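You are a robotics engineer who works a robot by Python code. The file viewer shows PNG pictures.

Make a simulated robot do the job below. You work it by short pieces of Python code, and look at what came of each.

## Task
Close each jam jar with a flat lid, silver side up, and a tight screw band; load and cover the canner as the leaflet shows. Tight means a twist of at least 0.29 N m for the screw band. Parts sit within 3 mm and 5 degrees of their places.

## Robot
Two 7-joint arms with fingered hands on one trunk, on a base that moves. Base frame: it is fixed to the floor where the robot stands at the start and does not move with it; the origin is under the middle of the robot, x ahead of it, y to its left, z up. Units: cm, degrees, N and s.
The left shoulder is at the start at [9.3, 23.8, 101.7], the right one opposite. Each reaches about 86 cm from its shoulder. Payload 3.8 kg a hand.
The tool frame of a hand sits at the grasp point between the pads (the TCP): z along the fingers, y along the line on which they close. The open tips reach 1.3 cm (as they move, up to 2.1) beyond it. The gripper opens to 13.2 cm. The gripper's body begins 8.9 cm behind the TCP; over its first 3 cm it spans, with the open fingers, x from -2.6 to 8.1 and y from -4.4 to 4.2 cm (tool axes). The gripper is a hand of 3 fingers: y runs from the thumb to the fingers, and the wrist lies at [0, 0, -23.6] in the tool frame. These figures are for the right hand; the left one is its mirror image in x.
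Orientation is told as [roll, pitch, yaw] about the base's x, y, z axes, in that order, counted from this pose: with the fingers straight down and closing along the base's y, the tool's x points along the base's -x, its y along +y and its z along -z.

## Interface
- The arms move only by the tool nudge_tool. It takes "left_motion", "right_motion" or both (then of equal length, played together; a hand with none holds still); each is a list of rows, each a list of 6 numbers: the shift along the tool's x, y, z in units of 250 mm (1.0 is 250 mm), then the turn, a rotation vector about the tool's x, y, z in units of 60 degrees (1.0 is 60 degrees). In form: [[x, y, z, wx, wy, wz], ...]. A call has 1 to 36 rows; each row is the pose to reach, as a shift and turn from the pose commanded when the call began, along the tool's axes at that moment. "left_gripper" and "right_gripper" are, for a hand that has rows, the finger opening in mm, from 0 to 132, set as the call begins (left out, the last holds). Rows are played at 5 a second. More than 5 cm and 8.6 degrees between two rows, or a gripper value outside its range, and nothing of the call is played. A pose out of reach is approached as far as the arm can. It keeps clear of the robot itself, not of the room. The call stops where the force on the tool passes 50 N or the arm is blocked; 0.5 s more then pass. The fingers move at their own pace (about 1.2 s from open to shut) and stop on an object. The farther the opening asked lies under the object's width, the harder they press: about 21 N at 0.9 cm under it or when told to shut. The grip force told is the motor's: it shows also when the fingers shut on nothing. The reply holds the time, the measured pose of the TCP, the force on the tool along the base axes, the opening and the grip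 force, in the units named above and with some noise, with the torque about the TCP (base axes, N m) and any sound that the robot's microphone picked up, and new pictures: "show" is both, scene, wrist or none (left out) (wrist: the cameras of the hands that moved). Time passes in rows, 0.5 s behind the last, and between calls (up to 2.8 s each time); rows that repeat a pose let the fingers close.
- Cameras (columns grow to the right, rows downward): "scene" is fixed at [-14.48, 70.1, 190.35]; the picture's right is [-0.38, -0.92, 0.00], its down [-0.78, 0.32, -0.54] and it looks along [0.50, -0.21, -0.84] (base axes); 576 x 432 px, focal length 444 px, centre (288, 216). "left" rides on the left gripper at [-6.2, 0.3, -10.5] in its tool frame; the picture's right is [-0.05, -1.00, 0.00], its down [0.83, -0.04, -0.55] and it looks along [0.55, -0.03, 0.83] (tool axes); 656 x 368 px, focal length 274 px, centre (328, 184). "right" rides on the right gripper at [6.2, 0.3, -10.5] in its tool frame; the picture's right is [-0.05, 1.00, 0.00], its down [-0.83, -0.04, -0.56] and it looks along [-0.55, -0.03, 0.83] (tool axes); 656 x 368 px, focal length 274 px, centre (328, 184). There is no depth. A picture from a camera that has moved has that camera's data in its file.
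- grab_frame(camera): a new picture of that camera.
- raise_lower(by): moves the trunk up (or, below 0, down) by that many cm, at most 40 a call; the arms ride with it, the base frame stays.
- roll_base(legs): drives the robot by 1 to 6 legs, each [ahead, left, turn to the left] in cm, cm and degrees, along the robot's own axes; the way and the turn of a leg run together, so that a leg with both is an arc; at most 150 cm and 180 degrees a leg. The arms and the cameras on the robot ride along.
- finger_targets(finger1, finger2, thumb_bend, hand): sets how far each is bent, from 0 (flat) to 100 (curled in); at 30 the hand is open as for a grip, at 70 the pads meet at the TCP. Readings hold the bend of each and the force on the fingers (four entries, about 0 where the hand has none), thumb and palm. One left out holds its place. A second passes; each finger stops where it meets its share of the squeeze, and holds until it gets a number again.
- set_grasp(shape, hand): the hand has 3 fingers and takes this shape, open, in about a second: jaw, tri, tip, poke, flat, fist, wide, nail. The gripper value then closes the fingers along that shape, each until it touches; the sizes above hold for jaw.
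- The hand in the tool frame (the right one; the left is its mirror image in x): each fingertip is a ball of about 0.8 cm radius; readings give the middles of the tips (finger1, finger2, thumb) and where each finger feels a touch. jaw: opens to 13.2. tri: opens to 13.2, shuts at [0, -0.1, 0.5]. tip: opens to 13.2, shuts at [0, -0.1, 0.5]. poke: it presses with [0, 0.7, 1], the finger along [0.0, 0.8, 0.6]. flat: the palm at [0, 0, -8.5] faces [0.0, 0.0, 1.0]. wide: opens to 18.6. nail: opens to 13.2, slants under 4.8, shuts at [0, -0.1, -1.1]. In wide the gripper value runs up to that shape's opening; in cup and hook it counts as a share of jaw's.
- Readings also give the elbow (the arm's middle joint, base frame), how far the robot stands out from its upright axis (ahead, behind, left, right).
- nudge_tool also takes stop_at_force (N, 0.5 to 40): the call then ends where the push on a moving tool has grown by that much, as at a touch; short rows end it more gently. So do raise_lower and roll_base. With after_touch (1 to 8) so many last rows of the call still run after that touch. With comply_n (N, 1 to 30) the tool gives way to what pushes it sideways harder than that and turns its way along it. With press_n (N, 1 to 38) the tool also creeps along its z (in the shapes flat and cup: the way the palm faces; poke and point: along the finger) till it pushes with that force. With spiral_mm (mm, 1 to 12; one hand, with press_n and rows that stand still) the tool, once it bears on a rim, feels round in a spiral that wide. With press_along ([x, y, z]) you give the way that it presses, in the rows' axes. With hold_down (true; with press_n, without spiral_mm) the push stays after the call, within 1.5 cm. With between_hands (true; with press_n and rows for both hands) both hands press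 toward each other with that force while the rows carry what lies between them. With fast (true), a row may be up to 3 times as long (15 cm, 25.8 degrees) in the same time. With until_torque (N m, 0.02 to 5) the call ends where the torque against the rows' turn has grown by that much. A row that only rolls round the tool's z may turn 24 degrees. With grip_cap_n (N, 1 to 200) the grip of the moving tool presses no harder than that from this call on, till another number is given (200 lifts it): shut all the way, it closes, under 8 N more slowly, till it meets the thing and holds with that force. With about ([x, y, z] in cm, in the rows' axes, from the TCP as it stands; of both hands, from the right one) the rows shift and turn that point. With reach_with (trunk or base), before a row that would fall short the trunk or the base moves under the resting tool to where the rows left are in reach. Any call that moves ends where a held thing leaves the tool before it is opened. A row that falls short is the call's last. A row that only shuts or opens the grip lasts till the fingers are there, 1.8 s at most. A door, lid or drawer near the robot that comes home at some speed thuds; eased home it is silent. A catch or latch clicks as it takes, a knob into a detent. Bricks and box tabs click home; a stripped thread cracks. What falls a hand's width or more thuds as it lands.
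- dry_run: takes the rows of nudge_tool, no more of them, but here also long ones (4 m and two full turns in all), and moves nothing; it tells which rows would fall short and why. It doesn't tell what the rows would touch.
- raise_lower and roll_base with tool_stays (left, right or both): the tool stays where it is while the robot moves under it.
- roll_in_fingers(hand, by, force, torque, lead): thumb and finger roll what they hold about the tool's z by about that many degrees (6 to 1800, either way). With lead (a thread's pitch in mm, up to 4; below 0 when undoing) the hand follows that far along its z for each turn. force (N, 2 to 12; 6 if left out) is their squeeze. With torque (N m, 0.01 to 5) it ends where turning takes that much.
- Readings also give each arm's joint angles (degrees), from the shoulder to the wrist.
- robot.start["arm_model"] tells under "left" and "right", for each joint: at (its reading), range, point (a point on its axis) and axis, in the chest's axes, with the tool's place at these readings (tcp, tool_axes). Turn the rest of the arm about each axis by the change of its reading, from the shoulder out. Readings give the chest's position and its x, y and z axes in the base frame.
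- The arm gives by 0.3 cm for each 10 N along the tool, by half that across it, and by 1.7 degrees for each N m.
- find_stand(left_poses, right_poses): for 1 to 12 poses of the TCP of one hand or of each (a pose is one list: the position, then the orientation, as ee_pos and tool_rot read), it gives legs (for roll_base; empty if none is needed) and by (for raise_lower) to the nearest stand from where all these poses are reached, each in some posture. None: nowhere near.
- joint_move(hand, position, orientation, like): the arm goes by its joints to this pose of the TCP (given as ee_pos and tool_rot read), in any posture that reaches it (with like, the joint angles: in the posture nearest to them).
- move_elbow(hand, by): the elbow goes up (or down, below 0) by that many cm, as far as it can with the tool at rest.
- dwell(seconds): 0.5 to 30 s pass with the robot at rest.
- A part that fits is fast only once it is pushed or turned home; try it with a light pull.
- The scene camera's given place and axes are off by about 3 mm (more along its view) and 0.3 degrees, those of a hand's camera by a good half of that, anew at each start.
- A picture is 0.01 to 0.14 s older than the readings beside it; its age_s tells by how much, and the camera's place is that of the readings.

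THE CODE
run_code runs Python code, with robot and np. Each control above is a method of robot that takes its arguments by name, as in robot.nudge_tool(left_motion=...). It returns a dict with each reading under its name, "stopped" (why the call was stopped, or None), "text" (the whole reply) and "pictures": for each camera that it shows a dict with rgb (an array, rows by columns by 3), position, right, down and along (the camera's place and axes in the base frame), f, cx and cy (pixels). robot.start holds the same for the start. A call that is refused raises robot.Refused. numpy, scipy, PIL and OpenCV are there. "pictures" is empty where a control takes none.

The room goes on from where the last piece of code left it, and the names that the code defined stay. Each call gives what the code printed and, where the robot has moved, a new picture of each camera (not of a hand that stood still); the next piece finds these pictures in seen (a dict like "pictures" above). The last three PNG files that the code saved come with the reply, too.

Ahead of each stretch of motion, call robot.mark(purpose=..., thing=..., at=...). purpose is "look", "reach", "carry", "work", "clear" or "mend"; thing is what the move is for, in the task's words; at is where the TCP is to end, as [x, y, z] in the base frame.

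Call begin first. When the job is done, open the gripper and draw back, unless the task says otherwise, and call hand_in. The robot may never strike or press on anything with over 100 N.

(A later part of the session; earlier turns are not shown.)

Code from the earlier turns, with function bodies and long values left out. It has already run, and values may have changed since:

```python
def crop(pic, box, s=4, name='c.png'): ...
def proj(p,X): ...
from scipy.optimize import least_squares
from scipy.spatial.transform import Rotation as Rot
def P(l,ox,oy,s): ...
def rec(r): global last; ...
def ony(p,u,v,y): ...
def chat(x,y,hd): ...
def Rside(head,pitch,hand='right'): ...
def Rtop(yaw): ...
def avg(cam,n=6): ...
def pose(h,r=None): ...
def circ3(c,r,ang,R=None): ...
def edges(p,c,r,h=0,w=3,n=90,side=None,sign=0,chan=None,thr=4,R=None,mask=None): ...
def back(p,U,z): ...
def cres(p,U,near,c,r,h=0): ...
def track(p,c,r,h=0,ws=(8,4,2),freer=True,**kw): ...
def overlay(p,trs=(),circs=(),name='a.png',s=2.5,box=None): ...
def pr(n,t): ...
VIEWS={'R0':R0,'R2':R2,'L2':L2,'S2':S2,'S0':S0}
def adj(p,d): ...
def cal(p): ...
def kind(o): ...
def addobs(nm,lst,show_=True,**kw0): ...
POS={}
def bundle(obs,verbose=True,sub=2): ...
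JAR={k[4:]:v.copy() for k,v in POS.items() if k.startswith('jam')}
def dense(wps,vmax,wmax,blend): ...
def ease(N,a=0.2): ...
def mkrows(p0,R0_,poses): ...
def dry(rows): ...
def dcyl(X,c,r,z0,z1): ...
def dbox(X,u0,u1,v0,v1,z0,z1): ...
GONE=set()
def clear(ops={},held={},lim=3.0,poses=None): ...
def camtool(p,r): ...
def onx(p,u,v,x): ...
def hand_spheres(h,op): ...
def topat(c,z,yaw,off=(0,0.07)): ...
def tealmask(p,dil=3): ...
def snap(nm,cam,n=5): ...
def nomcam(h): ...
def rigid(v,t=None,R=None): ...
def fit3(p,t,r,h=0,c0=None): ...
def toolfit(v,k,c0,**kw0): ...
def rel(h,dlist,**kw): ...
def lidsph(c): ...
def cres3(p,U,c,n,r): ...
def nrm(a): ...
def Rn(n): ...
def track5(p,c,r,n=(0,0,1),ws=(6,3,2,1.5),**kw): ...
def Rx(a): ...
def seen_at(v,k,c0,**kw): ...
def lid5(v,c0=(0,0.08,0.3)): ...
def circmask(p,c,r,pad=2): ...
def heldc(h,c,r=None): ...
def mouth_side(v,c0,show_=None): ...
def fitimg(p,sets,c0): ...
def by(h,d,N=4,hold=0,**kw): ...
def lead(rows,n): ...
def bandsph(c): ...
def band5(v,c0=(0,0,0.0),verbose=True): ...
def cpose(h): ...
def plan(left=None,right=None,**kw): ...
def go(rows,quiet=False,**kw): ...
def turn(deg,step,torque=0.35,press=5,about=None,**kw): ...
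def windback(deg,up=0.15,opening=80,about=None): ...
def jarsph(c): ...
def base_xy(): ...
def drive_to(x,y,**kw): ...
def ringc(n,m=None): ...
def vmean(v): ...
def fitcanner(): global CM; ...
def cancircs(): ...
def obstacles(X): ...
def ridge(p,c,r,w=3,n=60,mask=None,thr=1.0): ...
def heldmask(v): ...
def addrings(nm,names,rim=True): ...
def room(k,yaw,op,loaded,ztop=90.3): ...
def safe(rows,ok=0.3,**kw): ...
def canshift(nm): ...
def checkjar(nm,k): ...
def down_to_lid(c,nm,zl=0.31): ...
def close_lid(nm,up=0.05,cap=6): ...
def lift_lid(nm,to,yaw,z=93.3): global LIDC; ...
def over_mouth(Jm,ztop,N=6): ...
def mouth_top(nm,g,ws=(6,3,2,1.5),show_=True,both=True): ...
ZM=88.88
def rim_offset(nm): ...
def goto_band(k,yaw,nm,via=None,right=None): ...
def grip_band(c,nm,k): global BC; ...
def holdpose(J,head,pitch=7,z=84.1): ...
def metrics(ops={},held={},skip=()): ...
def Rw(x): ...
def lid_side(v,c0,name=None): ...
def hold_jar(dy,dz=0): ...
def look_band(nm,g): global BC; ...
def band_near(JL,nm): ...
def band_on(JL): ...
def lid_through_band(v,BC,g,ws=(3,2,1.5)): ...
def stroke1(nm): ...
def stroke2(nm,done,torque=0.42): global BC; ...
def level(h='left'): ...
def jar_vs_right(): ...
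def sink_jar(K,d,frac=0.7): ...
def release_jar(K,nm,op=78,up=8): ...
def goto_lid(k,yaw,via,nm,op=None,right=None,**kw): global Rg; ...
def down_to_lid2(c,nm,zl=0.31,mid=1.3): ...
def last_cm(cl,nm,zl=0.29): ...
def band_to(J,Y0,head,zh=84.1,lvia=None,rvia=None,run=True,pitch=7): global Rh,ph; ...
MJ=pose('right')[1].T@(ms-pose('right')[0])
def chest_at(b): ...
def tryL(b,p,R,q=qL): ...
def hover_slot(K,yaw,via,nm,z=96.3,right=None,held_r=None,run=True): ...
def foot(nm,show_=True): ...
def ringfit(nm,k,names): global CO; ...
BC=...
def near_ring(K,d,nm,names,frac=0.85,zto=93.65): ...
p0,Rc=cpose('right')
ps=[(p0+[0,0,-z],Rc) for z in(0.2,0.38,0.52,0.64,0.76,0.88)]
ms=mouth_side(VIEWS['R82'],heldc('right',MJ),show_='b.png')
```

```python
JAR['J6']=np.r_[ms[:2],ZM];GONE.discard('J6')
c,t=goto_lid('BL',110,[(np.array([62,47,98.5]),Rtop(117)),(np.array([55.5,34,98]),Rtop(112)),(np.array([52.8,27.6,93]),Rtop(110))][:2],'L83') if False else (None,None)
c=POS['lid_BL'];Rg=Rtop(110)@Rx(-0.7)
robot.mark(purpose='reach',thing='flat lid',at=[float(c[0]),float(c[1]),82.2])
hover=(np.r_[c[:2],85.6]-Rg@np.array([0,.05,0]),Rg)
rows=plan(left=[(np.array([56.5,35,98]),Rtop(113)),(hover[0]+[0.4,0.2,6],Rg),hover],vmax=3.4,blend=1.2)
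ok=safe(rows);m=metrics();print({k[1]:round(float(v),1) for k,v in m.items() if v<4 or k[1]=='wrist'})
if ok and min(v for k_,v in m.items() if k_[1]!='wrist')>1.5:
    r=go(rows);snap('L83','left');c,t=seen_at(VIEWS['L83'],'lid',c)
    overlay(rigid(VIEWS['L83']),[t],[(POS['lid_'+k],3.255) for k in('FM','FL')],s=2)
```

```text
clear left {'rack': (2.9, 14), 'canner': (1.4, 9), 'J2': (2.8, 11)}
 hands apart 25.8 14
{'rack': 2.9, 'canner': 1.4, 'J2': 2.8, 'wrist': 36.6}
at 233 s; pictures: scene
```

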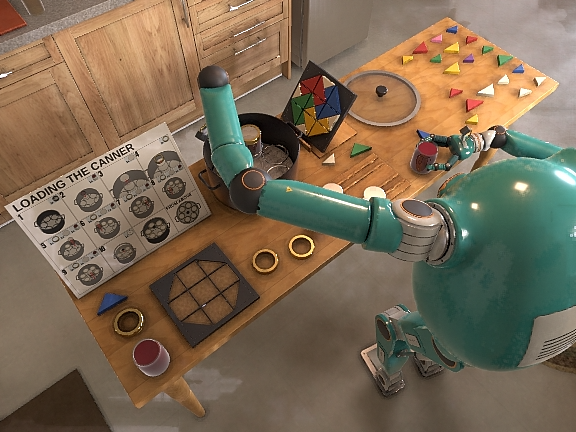

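```python
rows=plan(left=[(np.array([54.8,32,98]),Rtop(113)),(hover[0]+[0.3,0.1,6],Rg),hover],vmax=3.4,blend=1.2)
ok=safe(rows);m=metrics();print({k[1]:round(float(v),1) for k,v in m.items() if v<4 or k[1]=='wrist'})
if ok and min(v for k_,v in m.items() if k_[1]!='wrist')>1.8:
    r=go(rows);snap('L83','left');c,t=seen_at(VIEWS['L83'],'lid',c)
    overlay(rigid(VIEWS['L83']),[t],[(POS['lid_'+k],3.255) for k in('FM','FL')],s=2)
```

```text
clear left {'rack': (2.9, 14), 'canner': (2.8, 9), 'J2': (2.9, 14)}
 hands apart 25.8 14
{'rack': 2.9, 'canner': 2.8, 'J2': 2.9, 'wrist': 36.6}
t=236.2 stopped=None
 left: p=[52.49, 27.28, 85.64] rot=[0.7, -0.1, 109.7] F=[-0.5, -0.6, 0.5] T=[0.03, 0.02, 0.01] open=7.67 grip=0.1
   q=[80.1, 70.8, -64.0, 121.9, -95.7, 85.8, 88.5] elbow=[39.38, 54.33, 111.97]
  extra {"left joints allow a turn about the tool's z of": [260.0, -80.0]}
 seen lid [52.47 27.16 81.91] map [52.48 27.27 81.87] rms 0.17 90
at 236 s; pictures: scene, left, a.png
```

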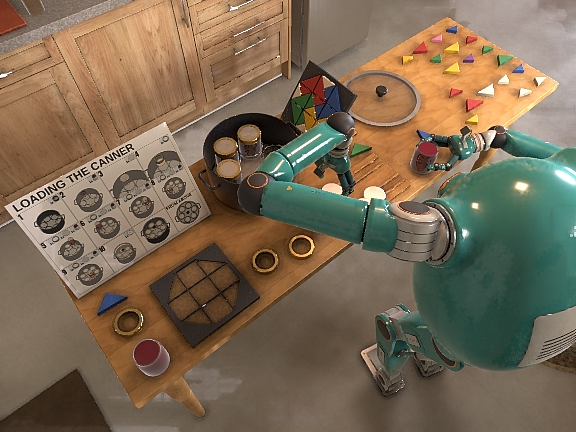

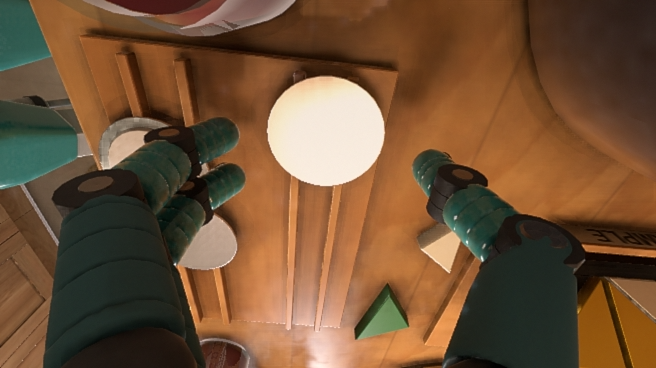

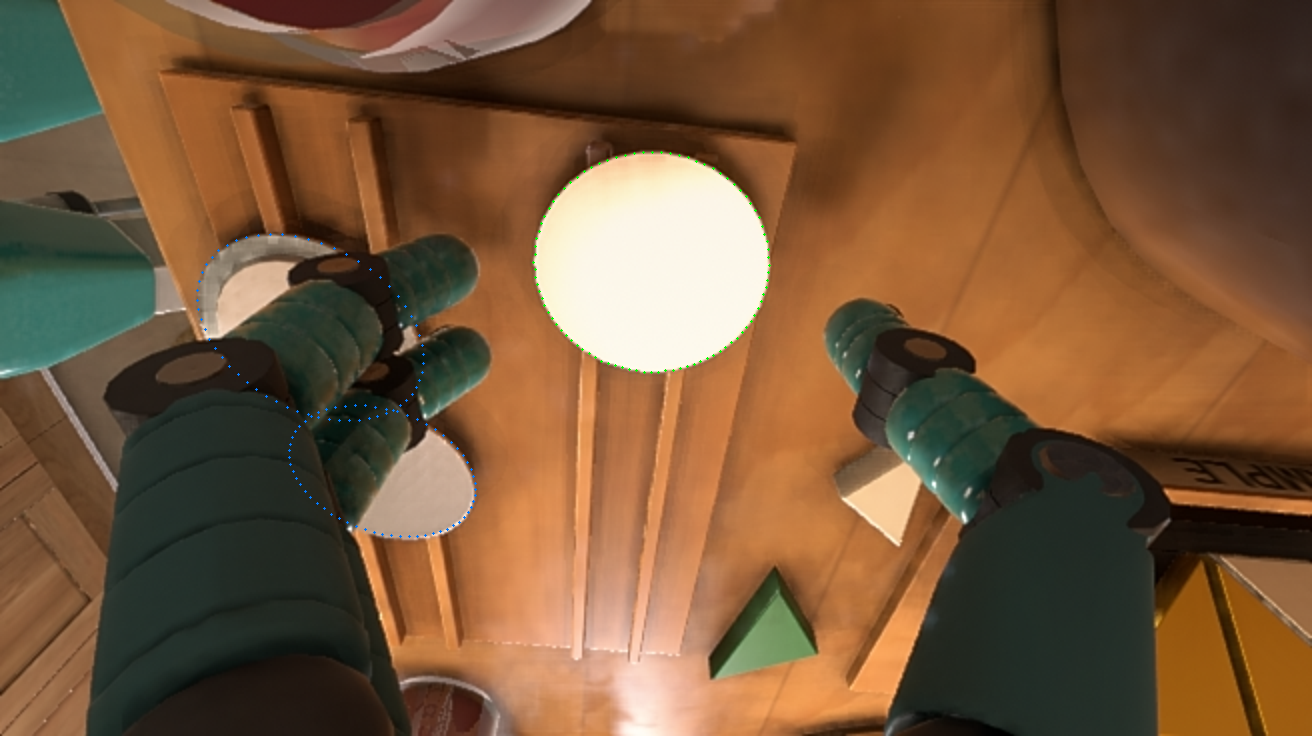

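```python
c[2]=81.89
cl,n,t=down_to_lid(c,'L84',zl=0.3)
```

```text
t=238.0 stopped=None
 left: p=[52.43, 27.4, 82.24] rot=[0.7, -0.1, 109.7] F=[0.1, -0.1, -0.2] T=[0.01, -0.02, -0.01] open=7.67 grip=0.1
   q=[78.2, 69.5, -67.4, 120.8, -99.7, 82.4, 88.5] elbow=[39.25, 53.84, 110.57]
  extra {"left joints allow a turn about the tool's z of": [260.0, -80.0]}
[[-1.18, 4.66, 0.52], [1.17, 4.68, 0.57], [-0.04, -4.77, 0.33]] [0.0, 0.1, 0.0, 0.0, 0.1, 0.0]
 lid in tool [0.09 0.02 0.44] tilt deg [-0.17  0.69] z at f1,f2,thumb [0.48 0.47 0.4 ] 90 0.17
at 238 s; pictures: scene, left
```

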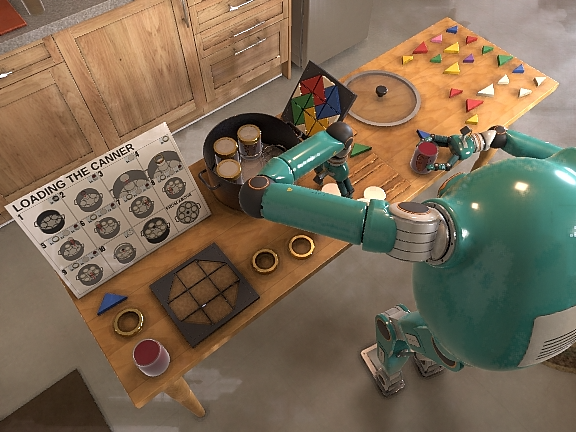

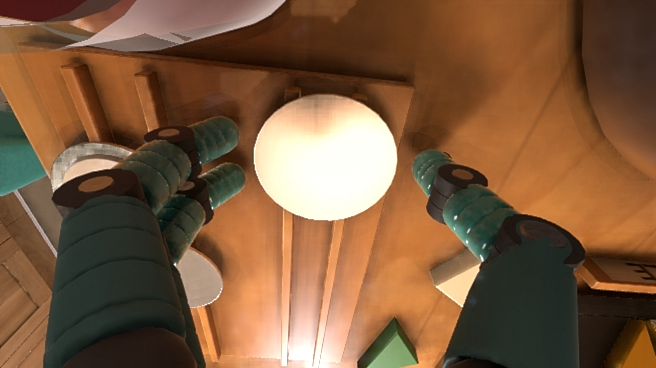

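```python
r=rel('left',[[0.05,0,0.12]]*5,left_gripper=60,grip_cap_n=6);print(r['left_fingertips'],r['left_finger forces'])
snap('L85','left');cl,n,t=lid5(VIEWS['L85'],(0.05,0.0,0.33))
```

```text
t=240.2 stopped=None
 left: p=[52.5, 27.3, 82.2] rot=[0.7, 0.0, 109.7] F=[0.8, 0.4, 2.2] T=[-0.07, 0.08, 0.03] open=6.07 grip=1.9
   q=[78.1, 69.4, -67.4, 120.6, -99.7, 82.2, 88.4] elbow=[39.47, 53.85, 110.62]
  extra {'left_mean force': [0.04, -0.16, 0.51], 'left_touch': [[-0.93, 3.17, 0.51], [1.1, 3.92, 1.31], [0.06, -3.18, 0.31]], 'right_mean force': [1.0, -0.01, -0.77], "left joints allow a turn about the tool's z of": [260.0, -80.0]}
[[-1.2, 3.75, 0.51], [1.27, 3.95, 0.6], [-0.03, -3.97, 0.4]] [0.7, 2.8, 0.0, 0.0, 1.0, 0.0]
 lid in tool [ 0.02 -0.01  0.3 ] tilt deg [-0.31  1.54] z at f1,f2,thumb [0.39 0.38 0.22] 83 0.19
at 240 s; pictures: scene, left
```

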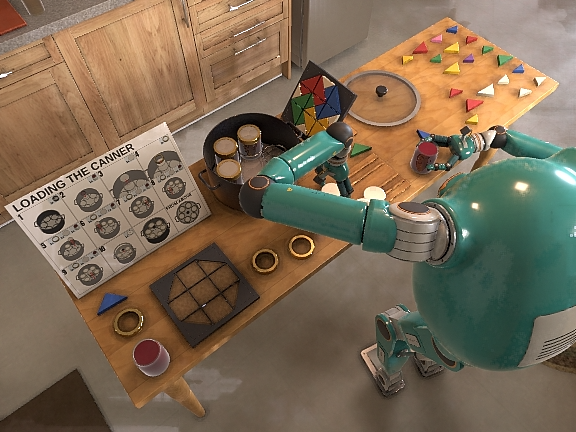

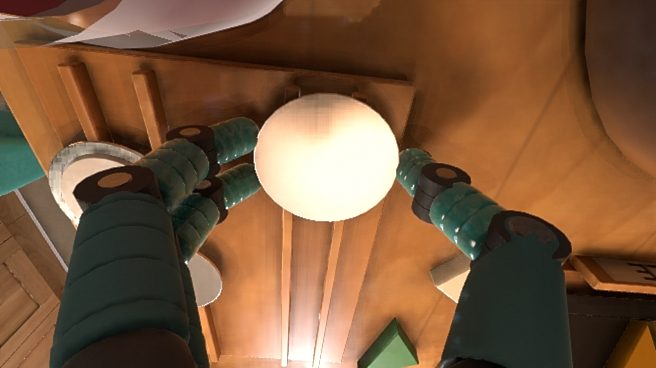

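```python
robot.mark(purpose='carry',thing='flat lid',at=[51.7,-3.9,89.4])
r=rel('left',[[0,0,-0.08],[0,0,-0.12],[0,0,-0.12]]);print(r['left_fingertips'],r['left_finger forces'])
snap('L86','left');cl,n,t=lid5(VIEWS['L86'],(0.05,0.0,0.33))
```

```text
t=241.1 stopped=None
 left: p=[52.49, 27.31, 82.19] rot=[0.7, -0.1, 109.7] F=[0.0, -0.1, -0.1] T=[-0.04, 0.0, -0.02] open=6.05 grip=0.7
   q=[78.1, 69.3, -67.4, 120.6, -99.8, 82.3, 88.5] elbow=[39.29, 53.62, 110.34]
  extra {'left_touch': [[-1.02, 3.26, 0.47], [1.05, 3.44, 0.88], [0.11, -3.18, 0.3]], "left joints allow a turn about the tool's z of": [260.0, -80.0]}
[[-1.2, 3.75, 0.51], [1.2, 3.94, 0.59], [-0.03, -3.97, 0.4]] [1.1, 0.9, 0.1, 0.0, 1.4, 0.0]
 lid in tool [ 0.02 -0.    0.28] tilt deg [-1.3   1.37] z at f1,f2,thumb [0.38 0.34 0.21] 83 0.19
at 241 s; pictures: scene
```

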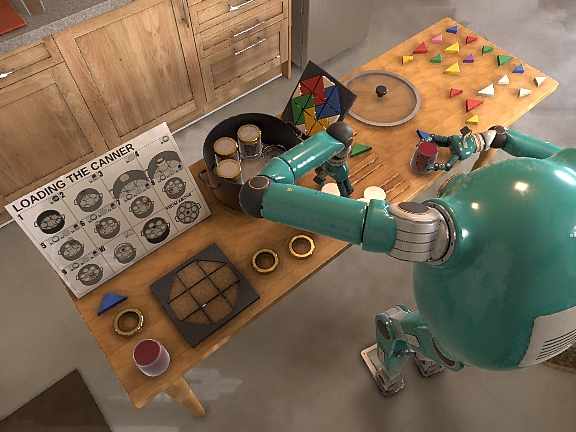

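```python
r=rel('left',[[0,0,-0.1],[0,0,-0.25],[0,0,-0.45],[0,0,-0.7]]);print(r['left_fingertips'],r['left_finger forces'])
snap('L87','left');cl,n,t=lid5(VIEWS['L87'],(0.05,0.0,0.33))
```

```text
t=242.4 stopped=None
 left: p=[52.37, 27.35, 82.98] rot=[0.6, -0.1, 109.7] F=[-0.5, 0.1, -0.8] T=[0.0, -0.02, 0.0] open=6.05 grip=1.2
   q=[78.7, 69.8, -66.8, 121.1, -99.0, 83.0, 88.7] elbow=[39.23, 53.84, 110.84]
  extra {'left_touch': [[-0.99, 3.04, 0.52], [0.9, 3.29, 0.39], [0.06, -3.23, 0.34]], "left joints allow a turn about the tool's z of": [260.0, -80.0]}
[[-1.2, 3.75, 0.51], [1.26, 3.9, 0.48], [-0.03, -3.97, 0.4]] [0.7, 0.5, 0.1, 0.0, 1.1, 0.0]
 lid in tool [ 0.02 -0.01  0.31] tilt deg [-1.98  1.14] z at f1,f2,thumb [0.4  0.34 0.24] 82 0.26
at 242 s; pictures: scene, left
```

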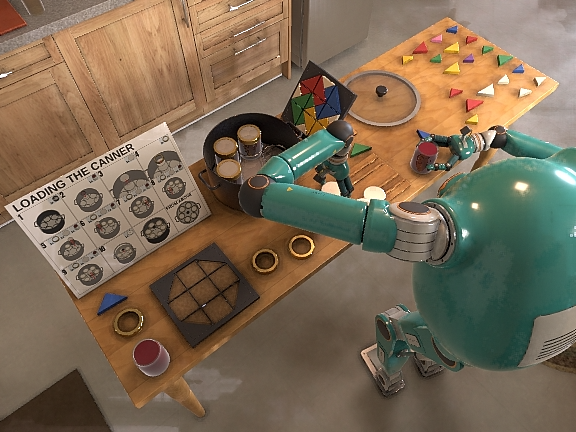

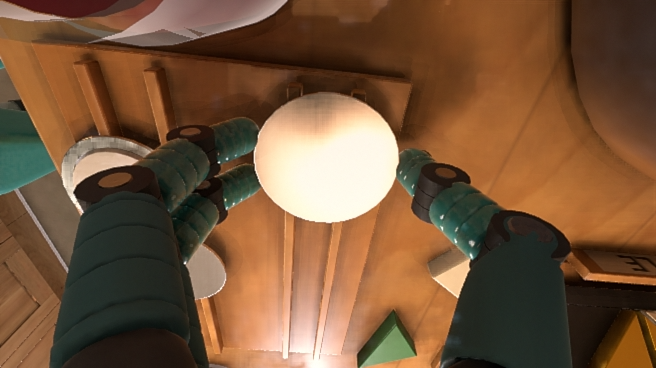

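```python
GONE.add('lid_BL');LIDC=cl
ok=lift_lid('L88',JAR['J6'][:2]+[0.1,0.1],110,z=92.6);print(ok,LIDC)
Jm=mouth_top('L88',JAR['J6'],both=False)
snap('R88','right');ms=mouth_side(VIEWS['R88'],heldc('right',MJ))
```

```text
clear left {'table': (2.1, 1), 'rack': (0.7, 1), 'J2': (2.6, 2), 'J6': (1.2, 20)}
 hands apart 5.0 25
t=247.8 stopped=None
 left: p=[51.69, -3.79, 92.64] rot=[0.7, 0.4, 109.9] F=[0.0, 1.1, 0.5] T=[-0.01, 0.01, 0.02] open=6.05 grip=1.6
   q=[105.4, 20.5, -67.4, 91.8, -92.4, 95.6, 112.3] elbow=[50.27, 25.96, 113.34]
  extra {'left_touch': [[-1.04, 3.12, 0.53], [0.95, 3.12, 0.4], [0.1, -3.21, 0.28]], "left joints allow a turn about the tool's z of": [280.0, -60.0]}
[0.7, 0.5, 0.0, 0.0, 1.0, 0.0]
 lid in tool [-0.   -0.01  0.32] tilt deg [-3.5   1.21] z at f1,f2,thumb [0.45 0.32 0.25] 59 0.24
True [-0.   -0.01  0.32]
 outer (array([51.68, -4.  , 88.88]), 3.21, 46, 0.16)
 mouth-lid [-0.01 -0.21 -3.44]
 mouth (side view) [51.77 -3.8  88.97] med 0.14
at 248 s; pictures: scene, left, a.png
```

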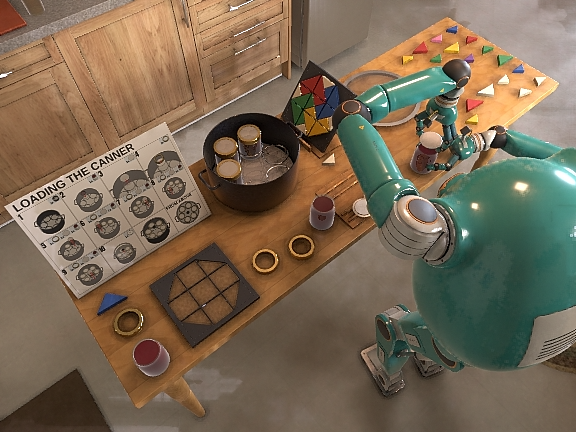

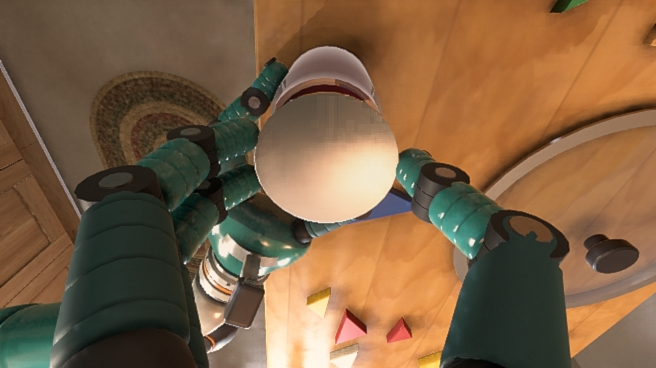

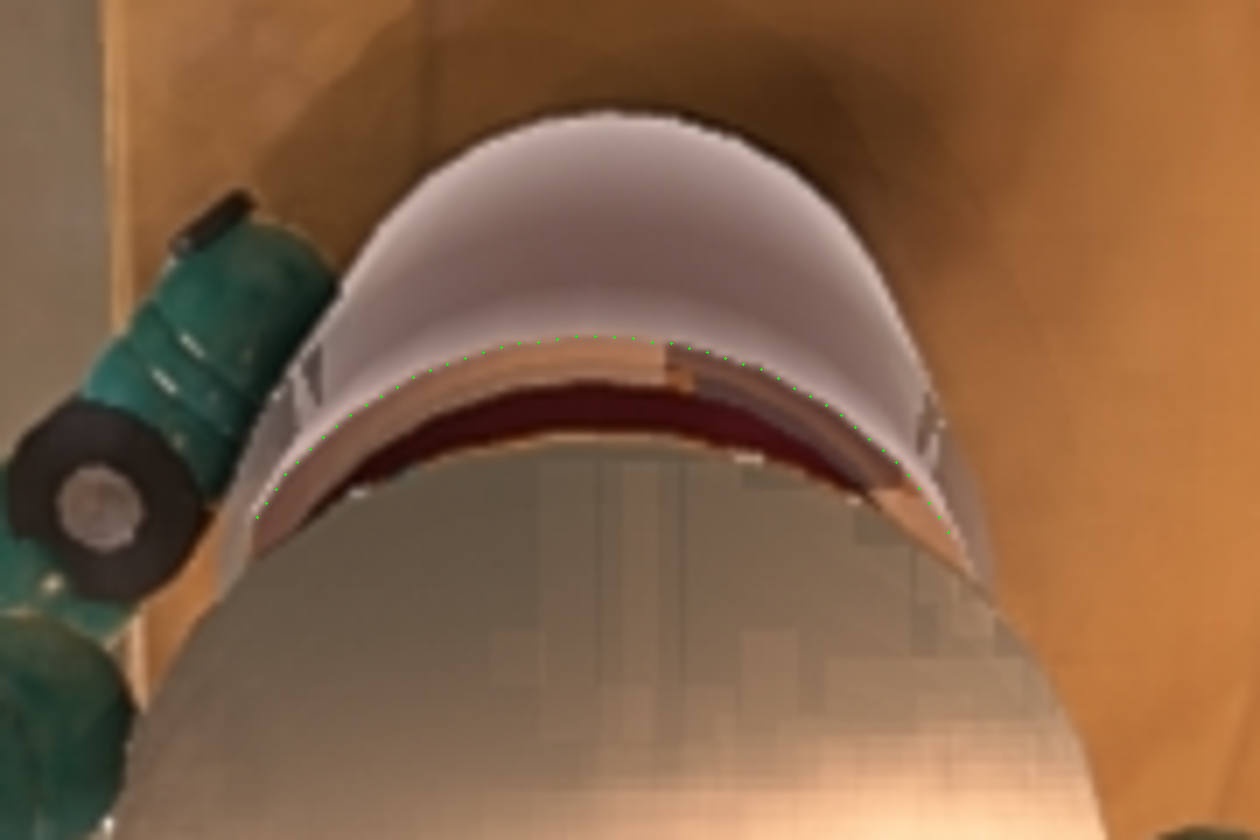

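```python
Ry=lambda a:Rot.from_euler('y',a,degrees=True).as_matrix()
LIDC=np.array([0.01,-0.01,0.31])
p0,Rc=cpose('left');Rn_=Rc@Ry(-2.6);Rm=pose('left')[1]@Ry(-2.6)
pt=np.r_[Jm[:2],89.9]-Rm@LIDC
r=go(plan(left=[(pt,Rn_)],N=5));print(r['left_finger forces'])
snap('L89','left');cl,n,t=lid5(VIEWS['L89'],LIDC);print('lid normal',np.degrees((pose('left')[1]@n)[:2]))
J2_=mouth_top('L89',Jm,ws=(4,3,2,1.5),both=False);print(heldc('left',LIDC))
snap('R89','right');crop(VIEWS['R89'],(170,0,490,130),s=5,name='b.png')
```

```text
t=249.3 stopped=None
 left: p=[51.69, -4.13, 90.21] rot=[0.4, -2.4, 109.7] F=[-0.3, 1.7, -0.8] T=[0.02, -0.01, 0.01] open=6.05 grip=0.7
   q=[104.6, 18.0, -69.9, 88.7, -93.4, 95.6, 111.5] elbow=[49.96, 24.84, 112.02]
  extra {'left_touch': [[-0.96, 3.03, 0.59], [0.89, 3.14, 0.35], [0.13, -3.24, 0.3]], "left joints allow a turn about the tool's z of": [280.0, -60.0]}
[0.7, 0.5, 0.0, 0.0, 1.1, 0.1]
 lid in tool [-0.01  0.03  0.31] tilt deg [-3.84  2.76] z at f1,f2,thumb [0.53 0.39 0.15] 55 0.35
lid normal [-2.71  0.56]
 outer (array([51.72, -4.11, 88.88]), 3.21, 25, 0.12)
 mouth-lid [ 0.03  0.02 -1.02]
[51.7  -4.12 89.9 ]
at 249 s; pictures: scene, left, a.png, b.png
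```

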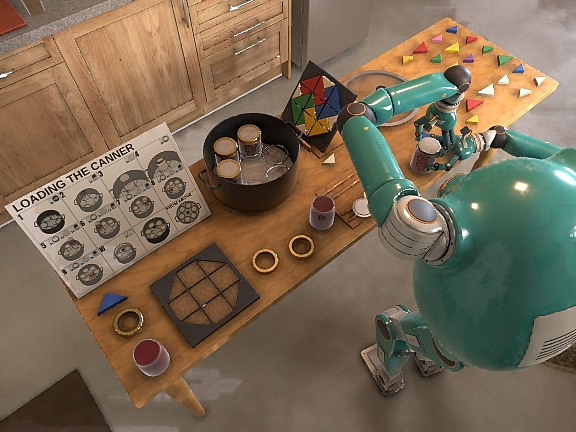

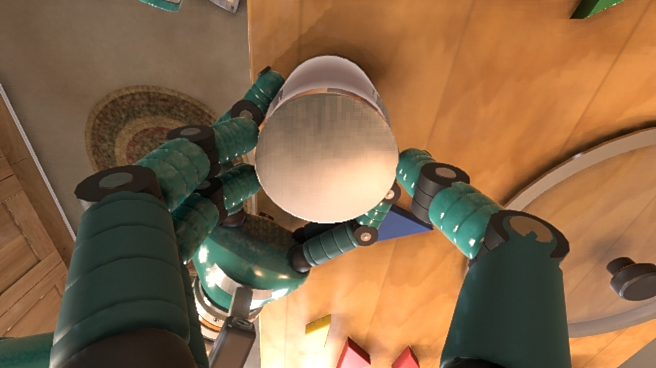

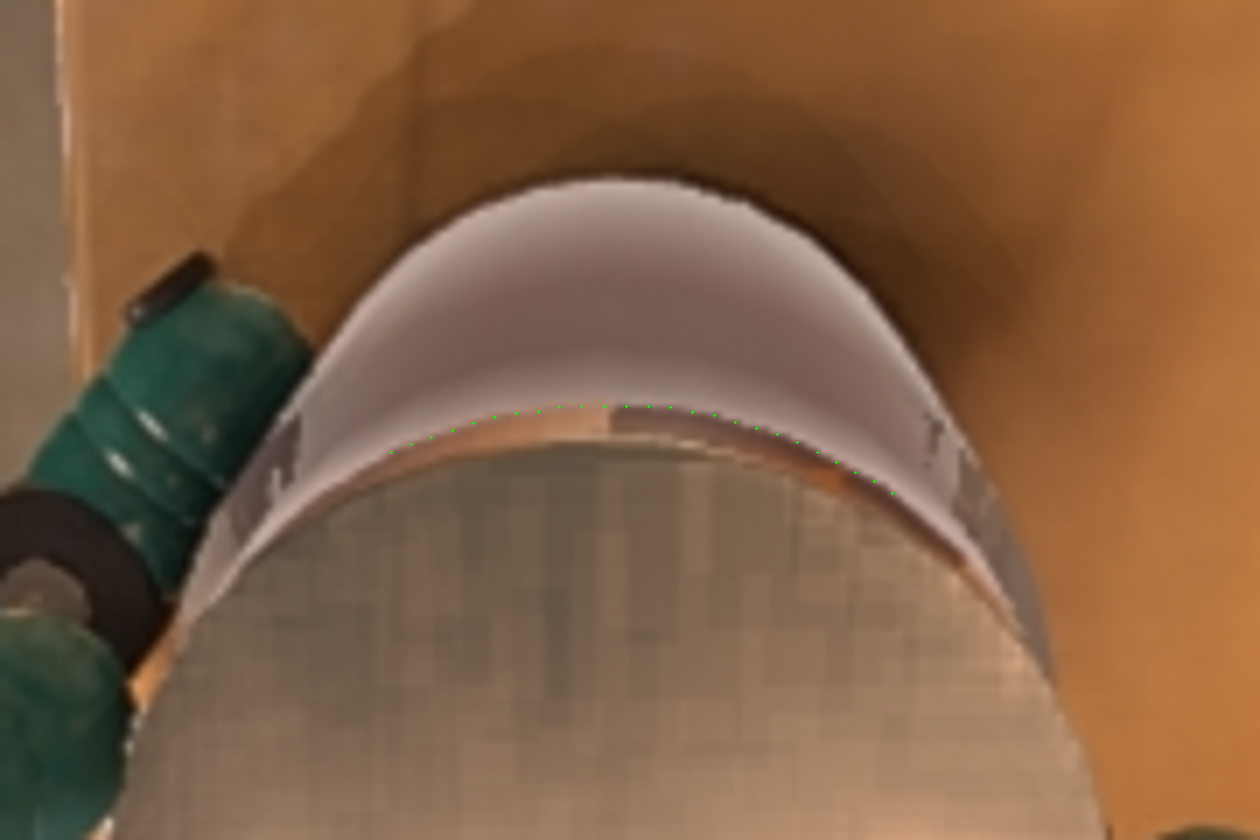

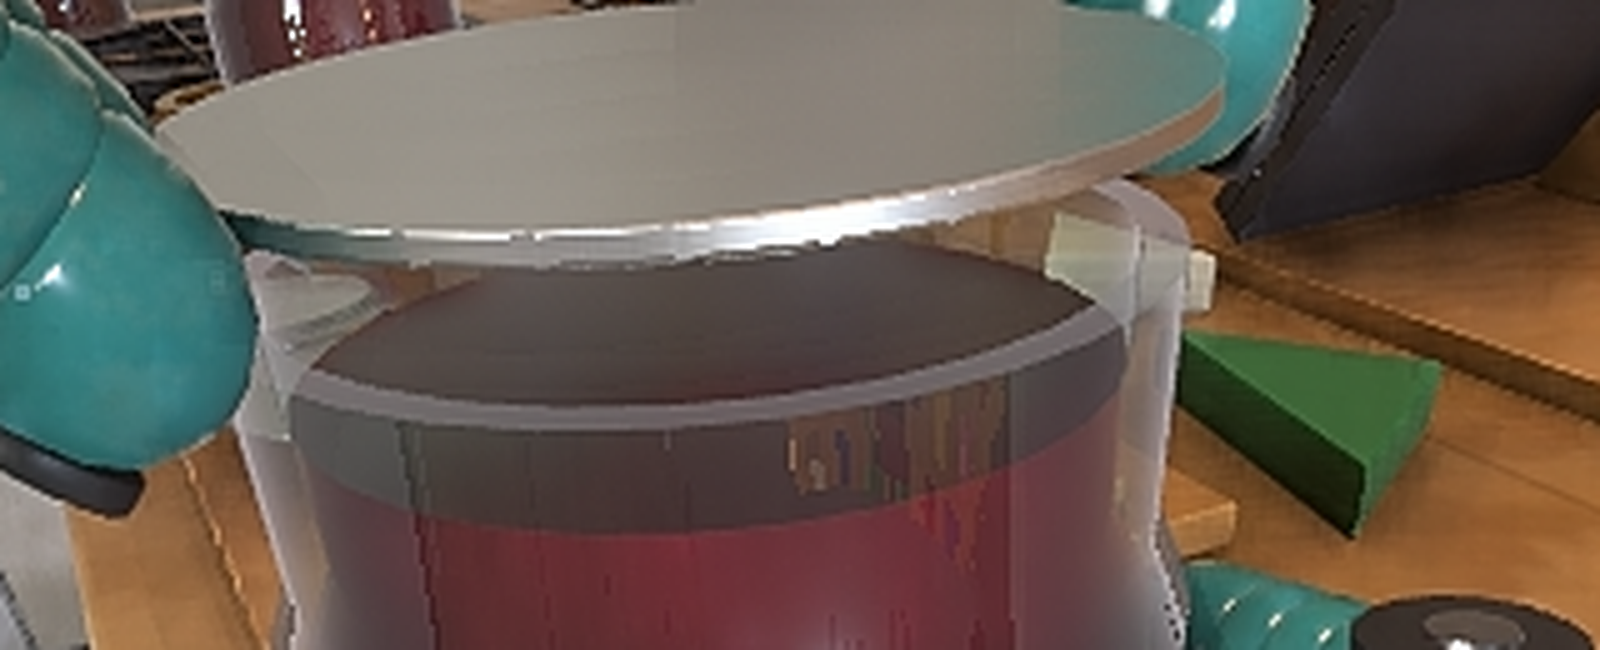

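```python
v=VIEWS['R89'];cl_=lid_side(v,heldc('left',LIDC),name='b.png');mj=heldc('right',[4.47,-0.3,-0.14]);print(mj,'mouth-lid',mj-cl_)
ms=mouth_side(v,mj);print(ms-cl_)
```

```text
lid (side view) [51.92 -4.43 90.  ] 0.36 in tool [ 5.43 -0.05 -0.85]
[51.77 -3.81 88.96] mouth-lid [-0.15  0.62 -1.04]
 mouth (side view) [51.76 -3.8  88.96] med 0.19
[-0.16  0.63 -1.04]
at 249 s; pictures: b.png
```

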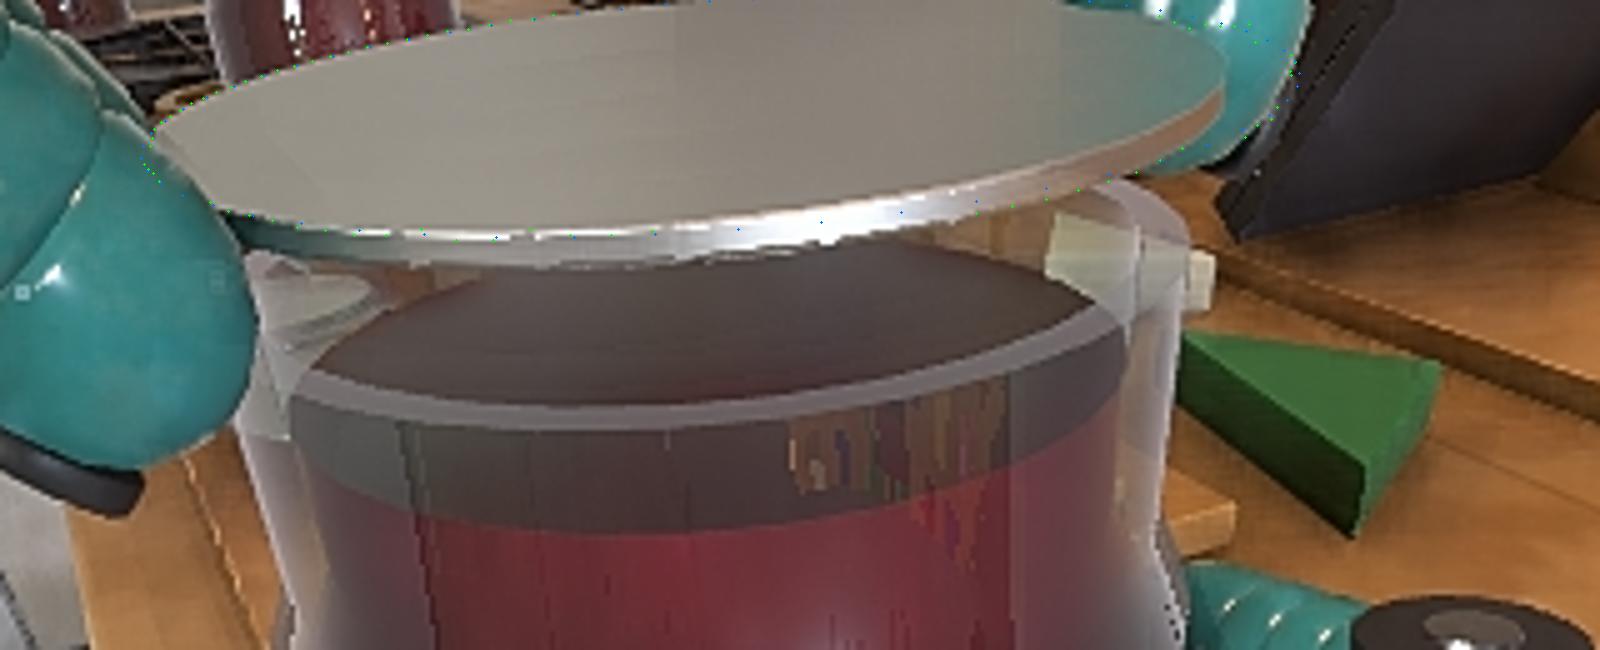

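```python
p=rigid(v);U=np.array([[157,135],[250,85],[400,42],[600,7],[1225,75],[1190,25],[500,237],[650,233],[900,198],[1100,153],[1180,118],[350,229]])/5+[170,0]
def fit_pts(p,U,r,c0):
    def f(q):
        Rq=Rot.from_rotvec([-q[4],q[3],0]).as_matrix();a=np.arange(720)*np.pi/360
        C=proj(p,q[:3]+r*(np.stack([np.cos(a),np.sin(a),0*a],1)@Rq.T));k=np.linalg.norm(U[:,None]-C[None],axis=2).argmin(1)
        T=C[(k+1)%720]-C[k-1];T/=np.linalg.norm(T,axis=1)[:,None];d=U-C[k];return d[:,0]*T[:,1]-d[:,1]*T[:,0]
    s=least_squares(f,np.r_[c0,0,0],diff_step=None,x_scale=[1,1,1,.1,.1]);return s.x[:3],np.degrees(s.x[3:]),s.fun
c_,n_,res=fit_pts(p,U,3.255,ms+[0,0,1]);print(c_,n_,res.round(1),'mouth-lid',ms-c_)
```

```text
[51.79 -3.82 89.92] [-0.85 -0.64] [-0.2  0.3  0.2 -0.1  0.3 -0.3 -0.1 -0.5  0.3 -0.4 -0.1  0.6] mouth-lid [-0.03  0.02 -0.95]
at 249 s; pictures: none, as the robot has not moved
```

```python
r=by('left',[0.0,0.02,-0.84],N=4);print(r['left_finger forces'],heldc('left',LIDC))
snap('L90','left');lid5(VIEWS['L90'],LIDC);d=rim_offset('L90')
snap('R90','right');crop(VIEWS['R90'],(170,0,490,130),s=5,name='b.png')
```

```text
t=250.4 stopped=None
 left: p=[51.64, -4.02, 89.38] rot=[0.5, -2.4, 109.7] F=[0.4, -0.4, 0.0] T=[0.01, 0.0, 0.02] open=6.02 grip=1.0
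   q=[104.0, 17.9, -70.6, 88.7, -94.1, 95.0, 111.4] elbow=[50.12, 24.63, 111.54]
  extra {'left_touch': [[-0.98, 3.05, 0.44], None, [0.05, -3.24, 0.4]], "left joints allow a turn about the tool's z of": [280.0, -60.0]}
[0.4, 0.2, 0.0, 0.0, 1.2, 0.0] [51.65 -4.01 89.07]
 lid in tool [-0.04  0.    0.26] tilt deg [-3.84  2.35] z at f1,f2,thumb [0.45 0.32 0.12] 49 0.27
 outer None
at 250 s; pictures: scene, left, a.png, b.png
```

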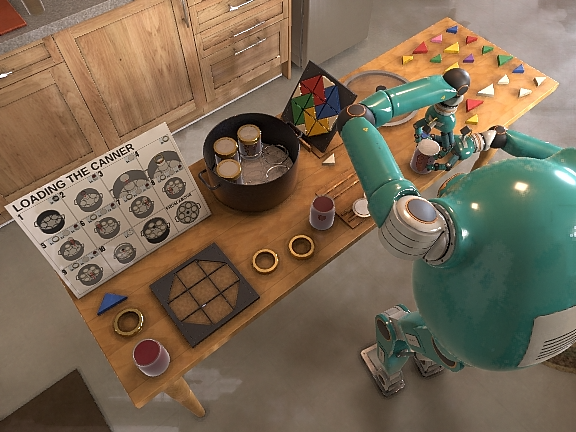

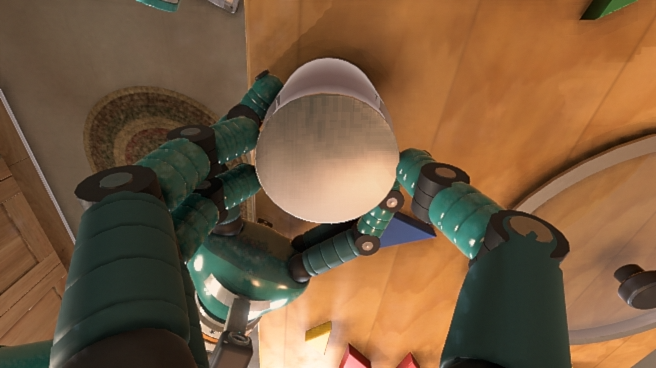

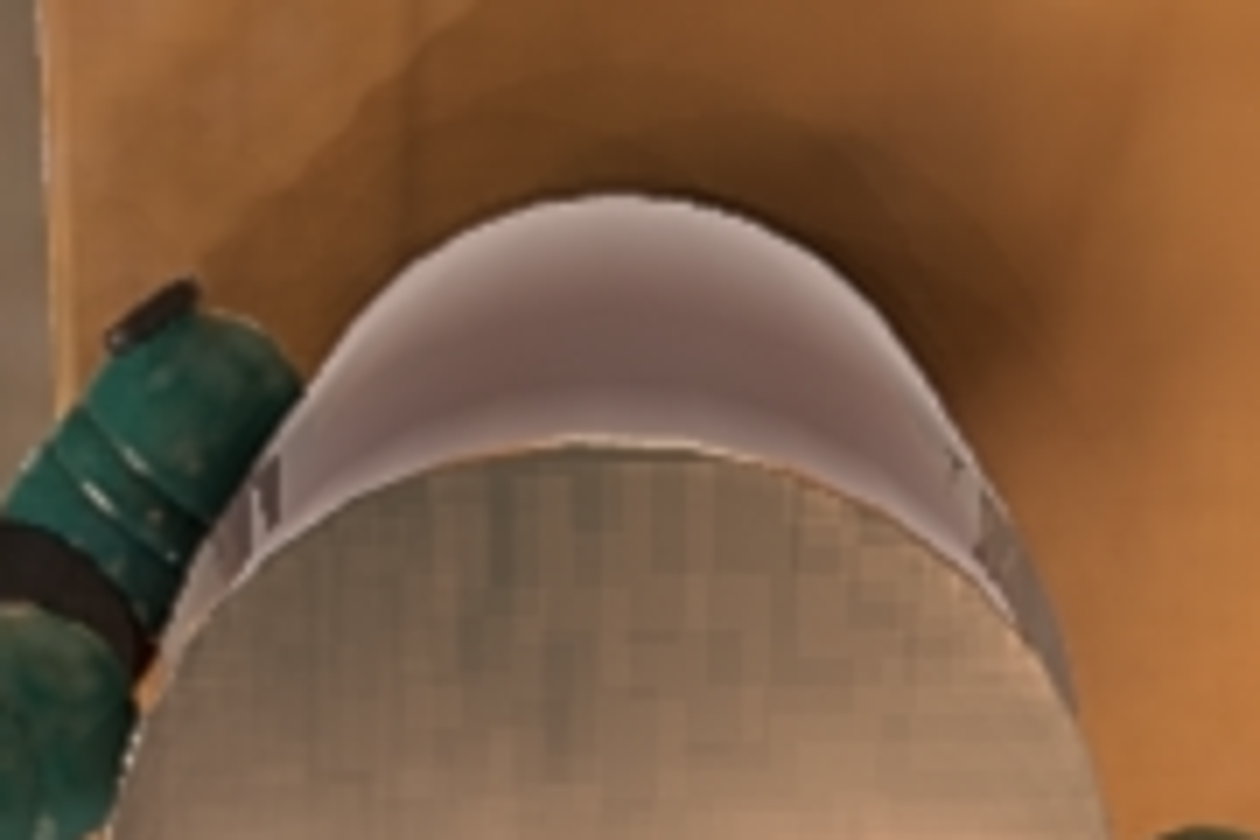

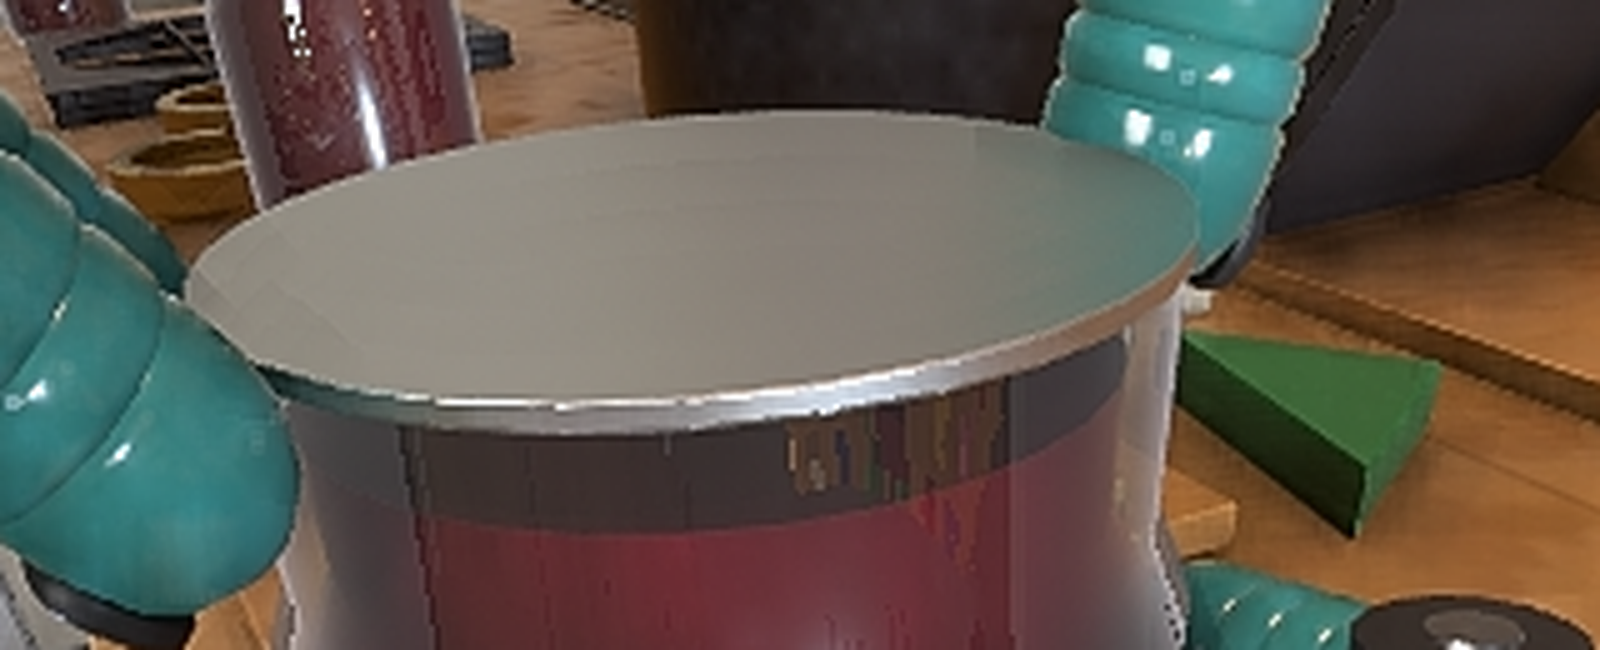

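```python
B=POS['hole_B2'];p0,Rc=cpose('left')
rows=plan(left=[(p0+[0,0,3.6],Rc),(np.array([50.5,28,95]),Rtop(108)),(np.array([45.5,46,95]),Rtop(106)),topat(B+[0.8,-0.6,0],91,105),topat(B,85.6,105)],blend=1.2,vmax=3.8)
print(safe(rows,ops={'left':8.4}),len(rows['left_motion']));m=metrics(ops={'left':8.4});print({k[1]:round(float(v),1) for k,v in m.items() if v<4 or k[1]=='wrist'})
print(robot.dry_run(**rows)['text'])
```

```text
clear left {'canner': (2.8, 15), 'J6': (0.6, 1)}
 hands apart 3.0 1
True 22
{'canner': 2.8, 'J6': 0.6, 'B2': 3.1, 'wrist': 32.5}
every row is in reach
left fingertips at the last pose, as now bent (base frame): [[35.2, 54.4, 85.0], [35.8, 52.1, 85.1], [43.1, 55.2, 85.2]]
at 250 s; pictures: scene
```

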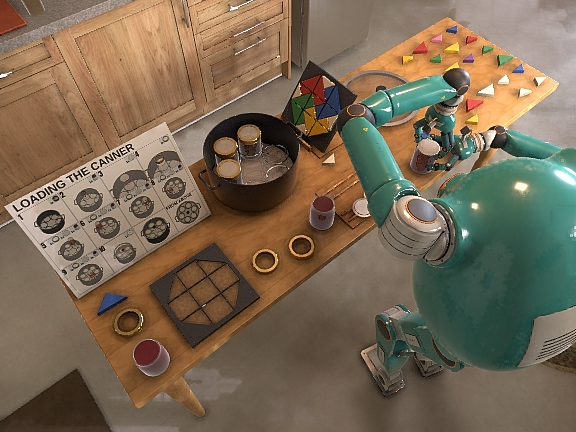

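```python
robot.mark(purpose='reach',thing='screw band',at=[float(B[0]),float(B[1]),81.5])
r=go(lead(rows,2),left_gripper=84);snap('L91','left');c,t=seen_at(VIEWS['L91'],'hole',B)
overlay(rigid(VIEWS['L91']),[t],s=2)
snap('R91','right');cl_=lid_side(VIEWS['R91'],heldc('right',[4.67,-0.3,-0.16]),name='b.png')
```

```text
t=256.7 stopped=None
 left: p=[39.03, 54.19, 85.5] rot=[0.2, 0.1, 104.9] F=[0.5, -0.4, -0.6] T=[0.01, -0.01, 0.01] open=8.17 grip=0.1
   q=[60.5, 124.5, -75.2, 127.7, -80.7, 50.8, 33.9] elbow=[16.04, 59.21, 127.6]
  extra {"left joints allow a turn about the tool's z of": [200.0, -140.0]}
 seen hole [38.83 54.24 81.34] map [39.03 54.18 81.37] rms 0.15 90
 lid (side view) [51.7  -3.97 89.15] 0.24 in tool [ 4.63 -0.34 -0.31]
at 257 s; pictures: scene, left, a.png, b.png
```

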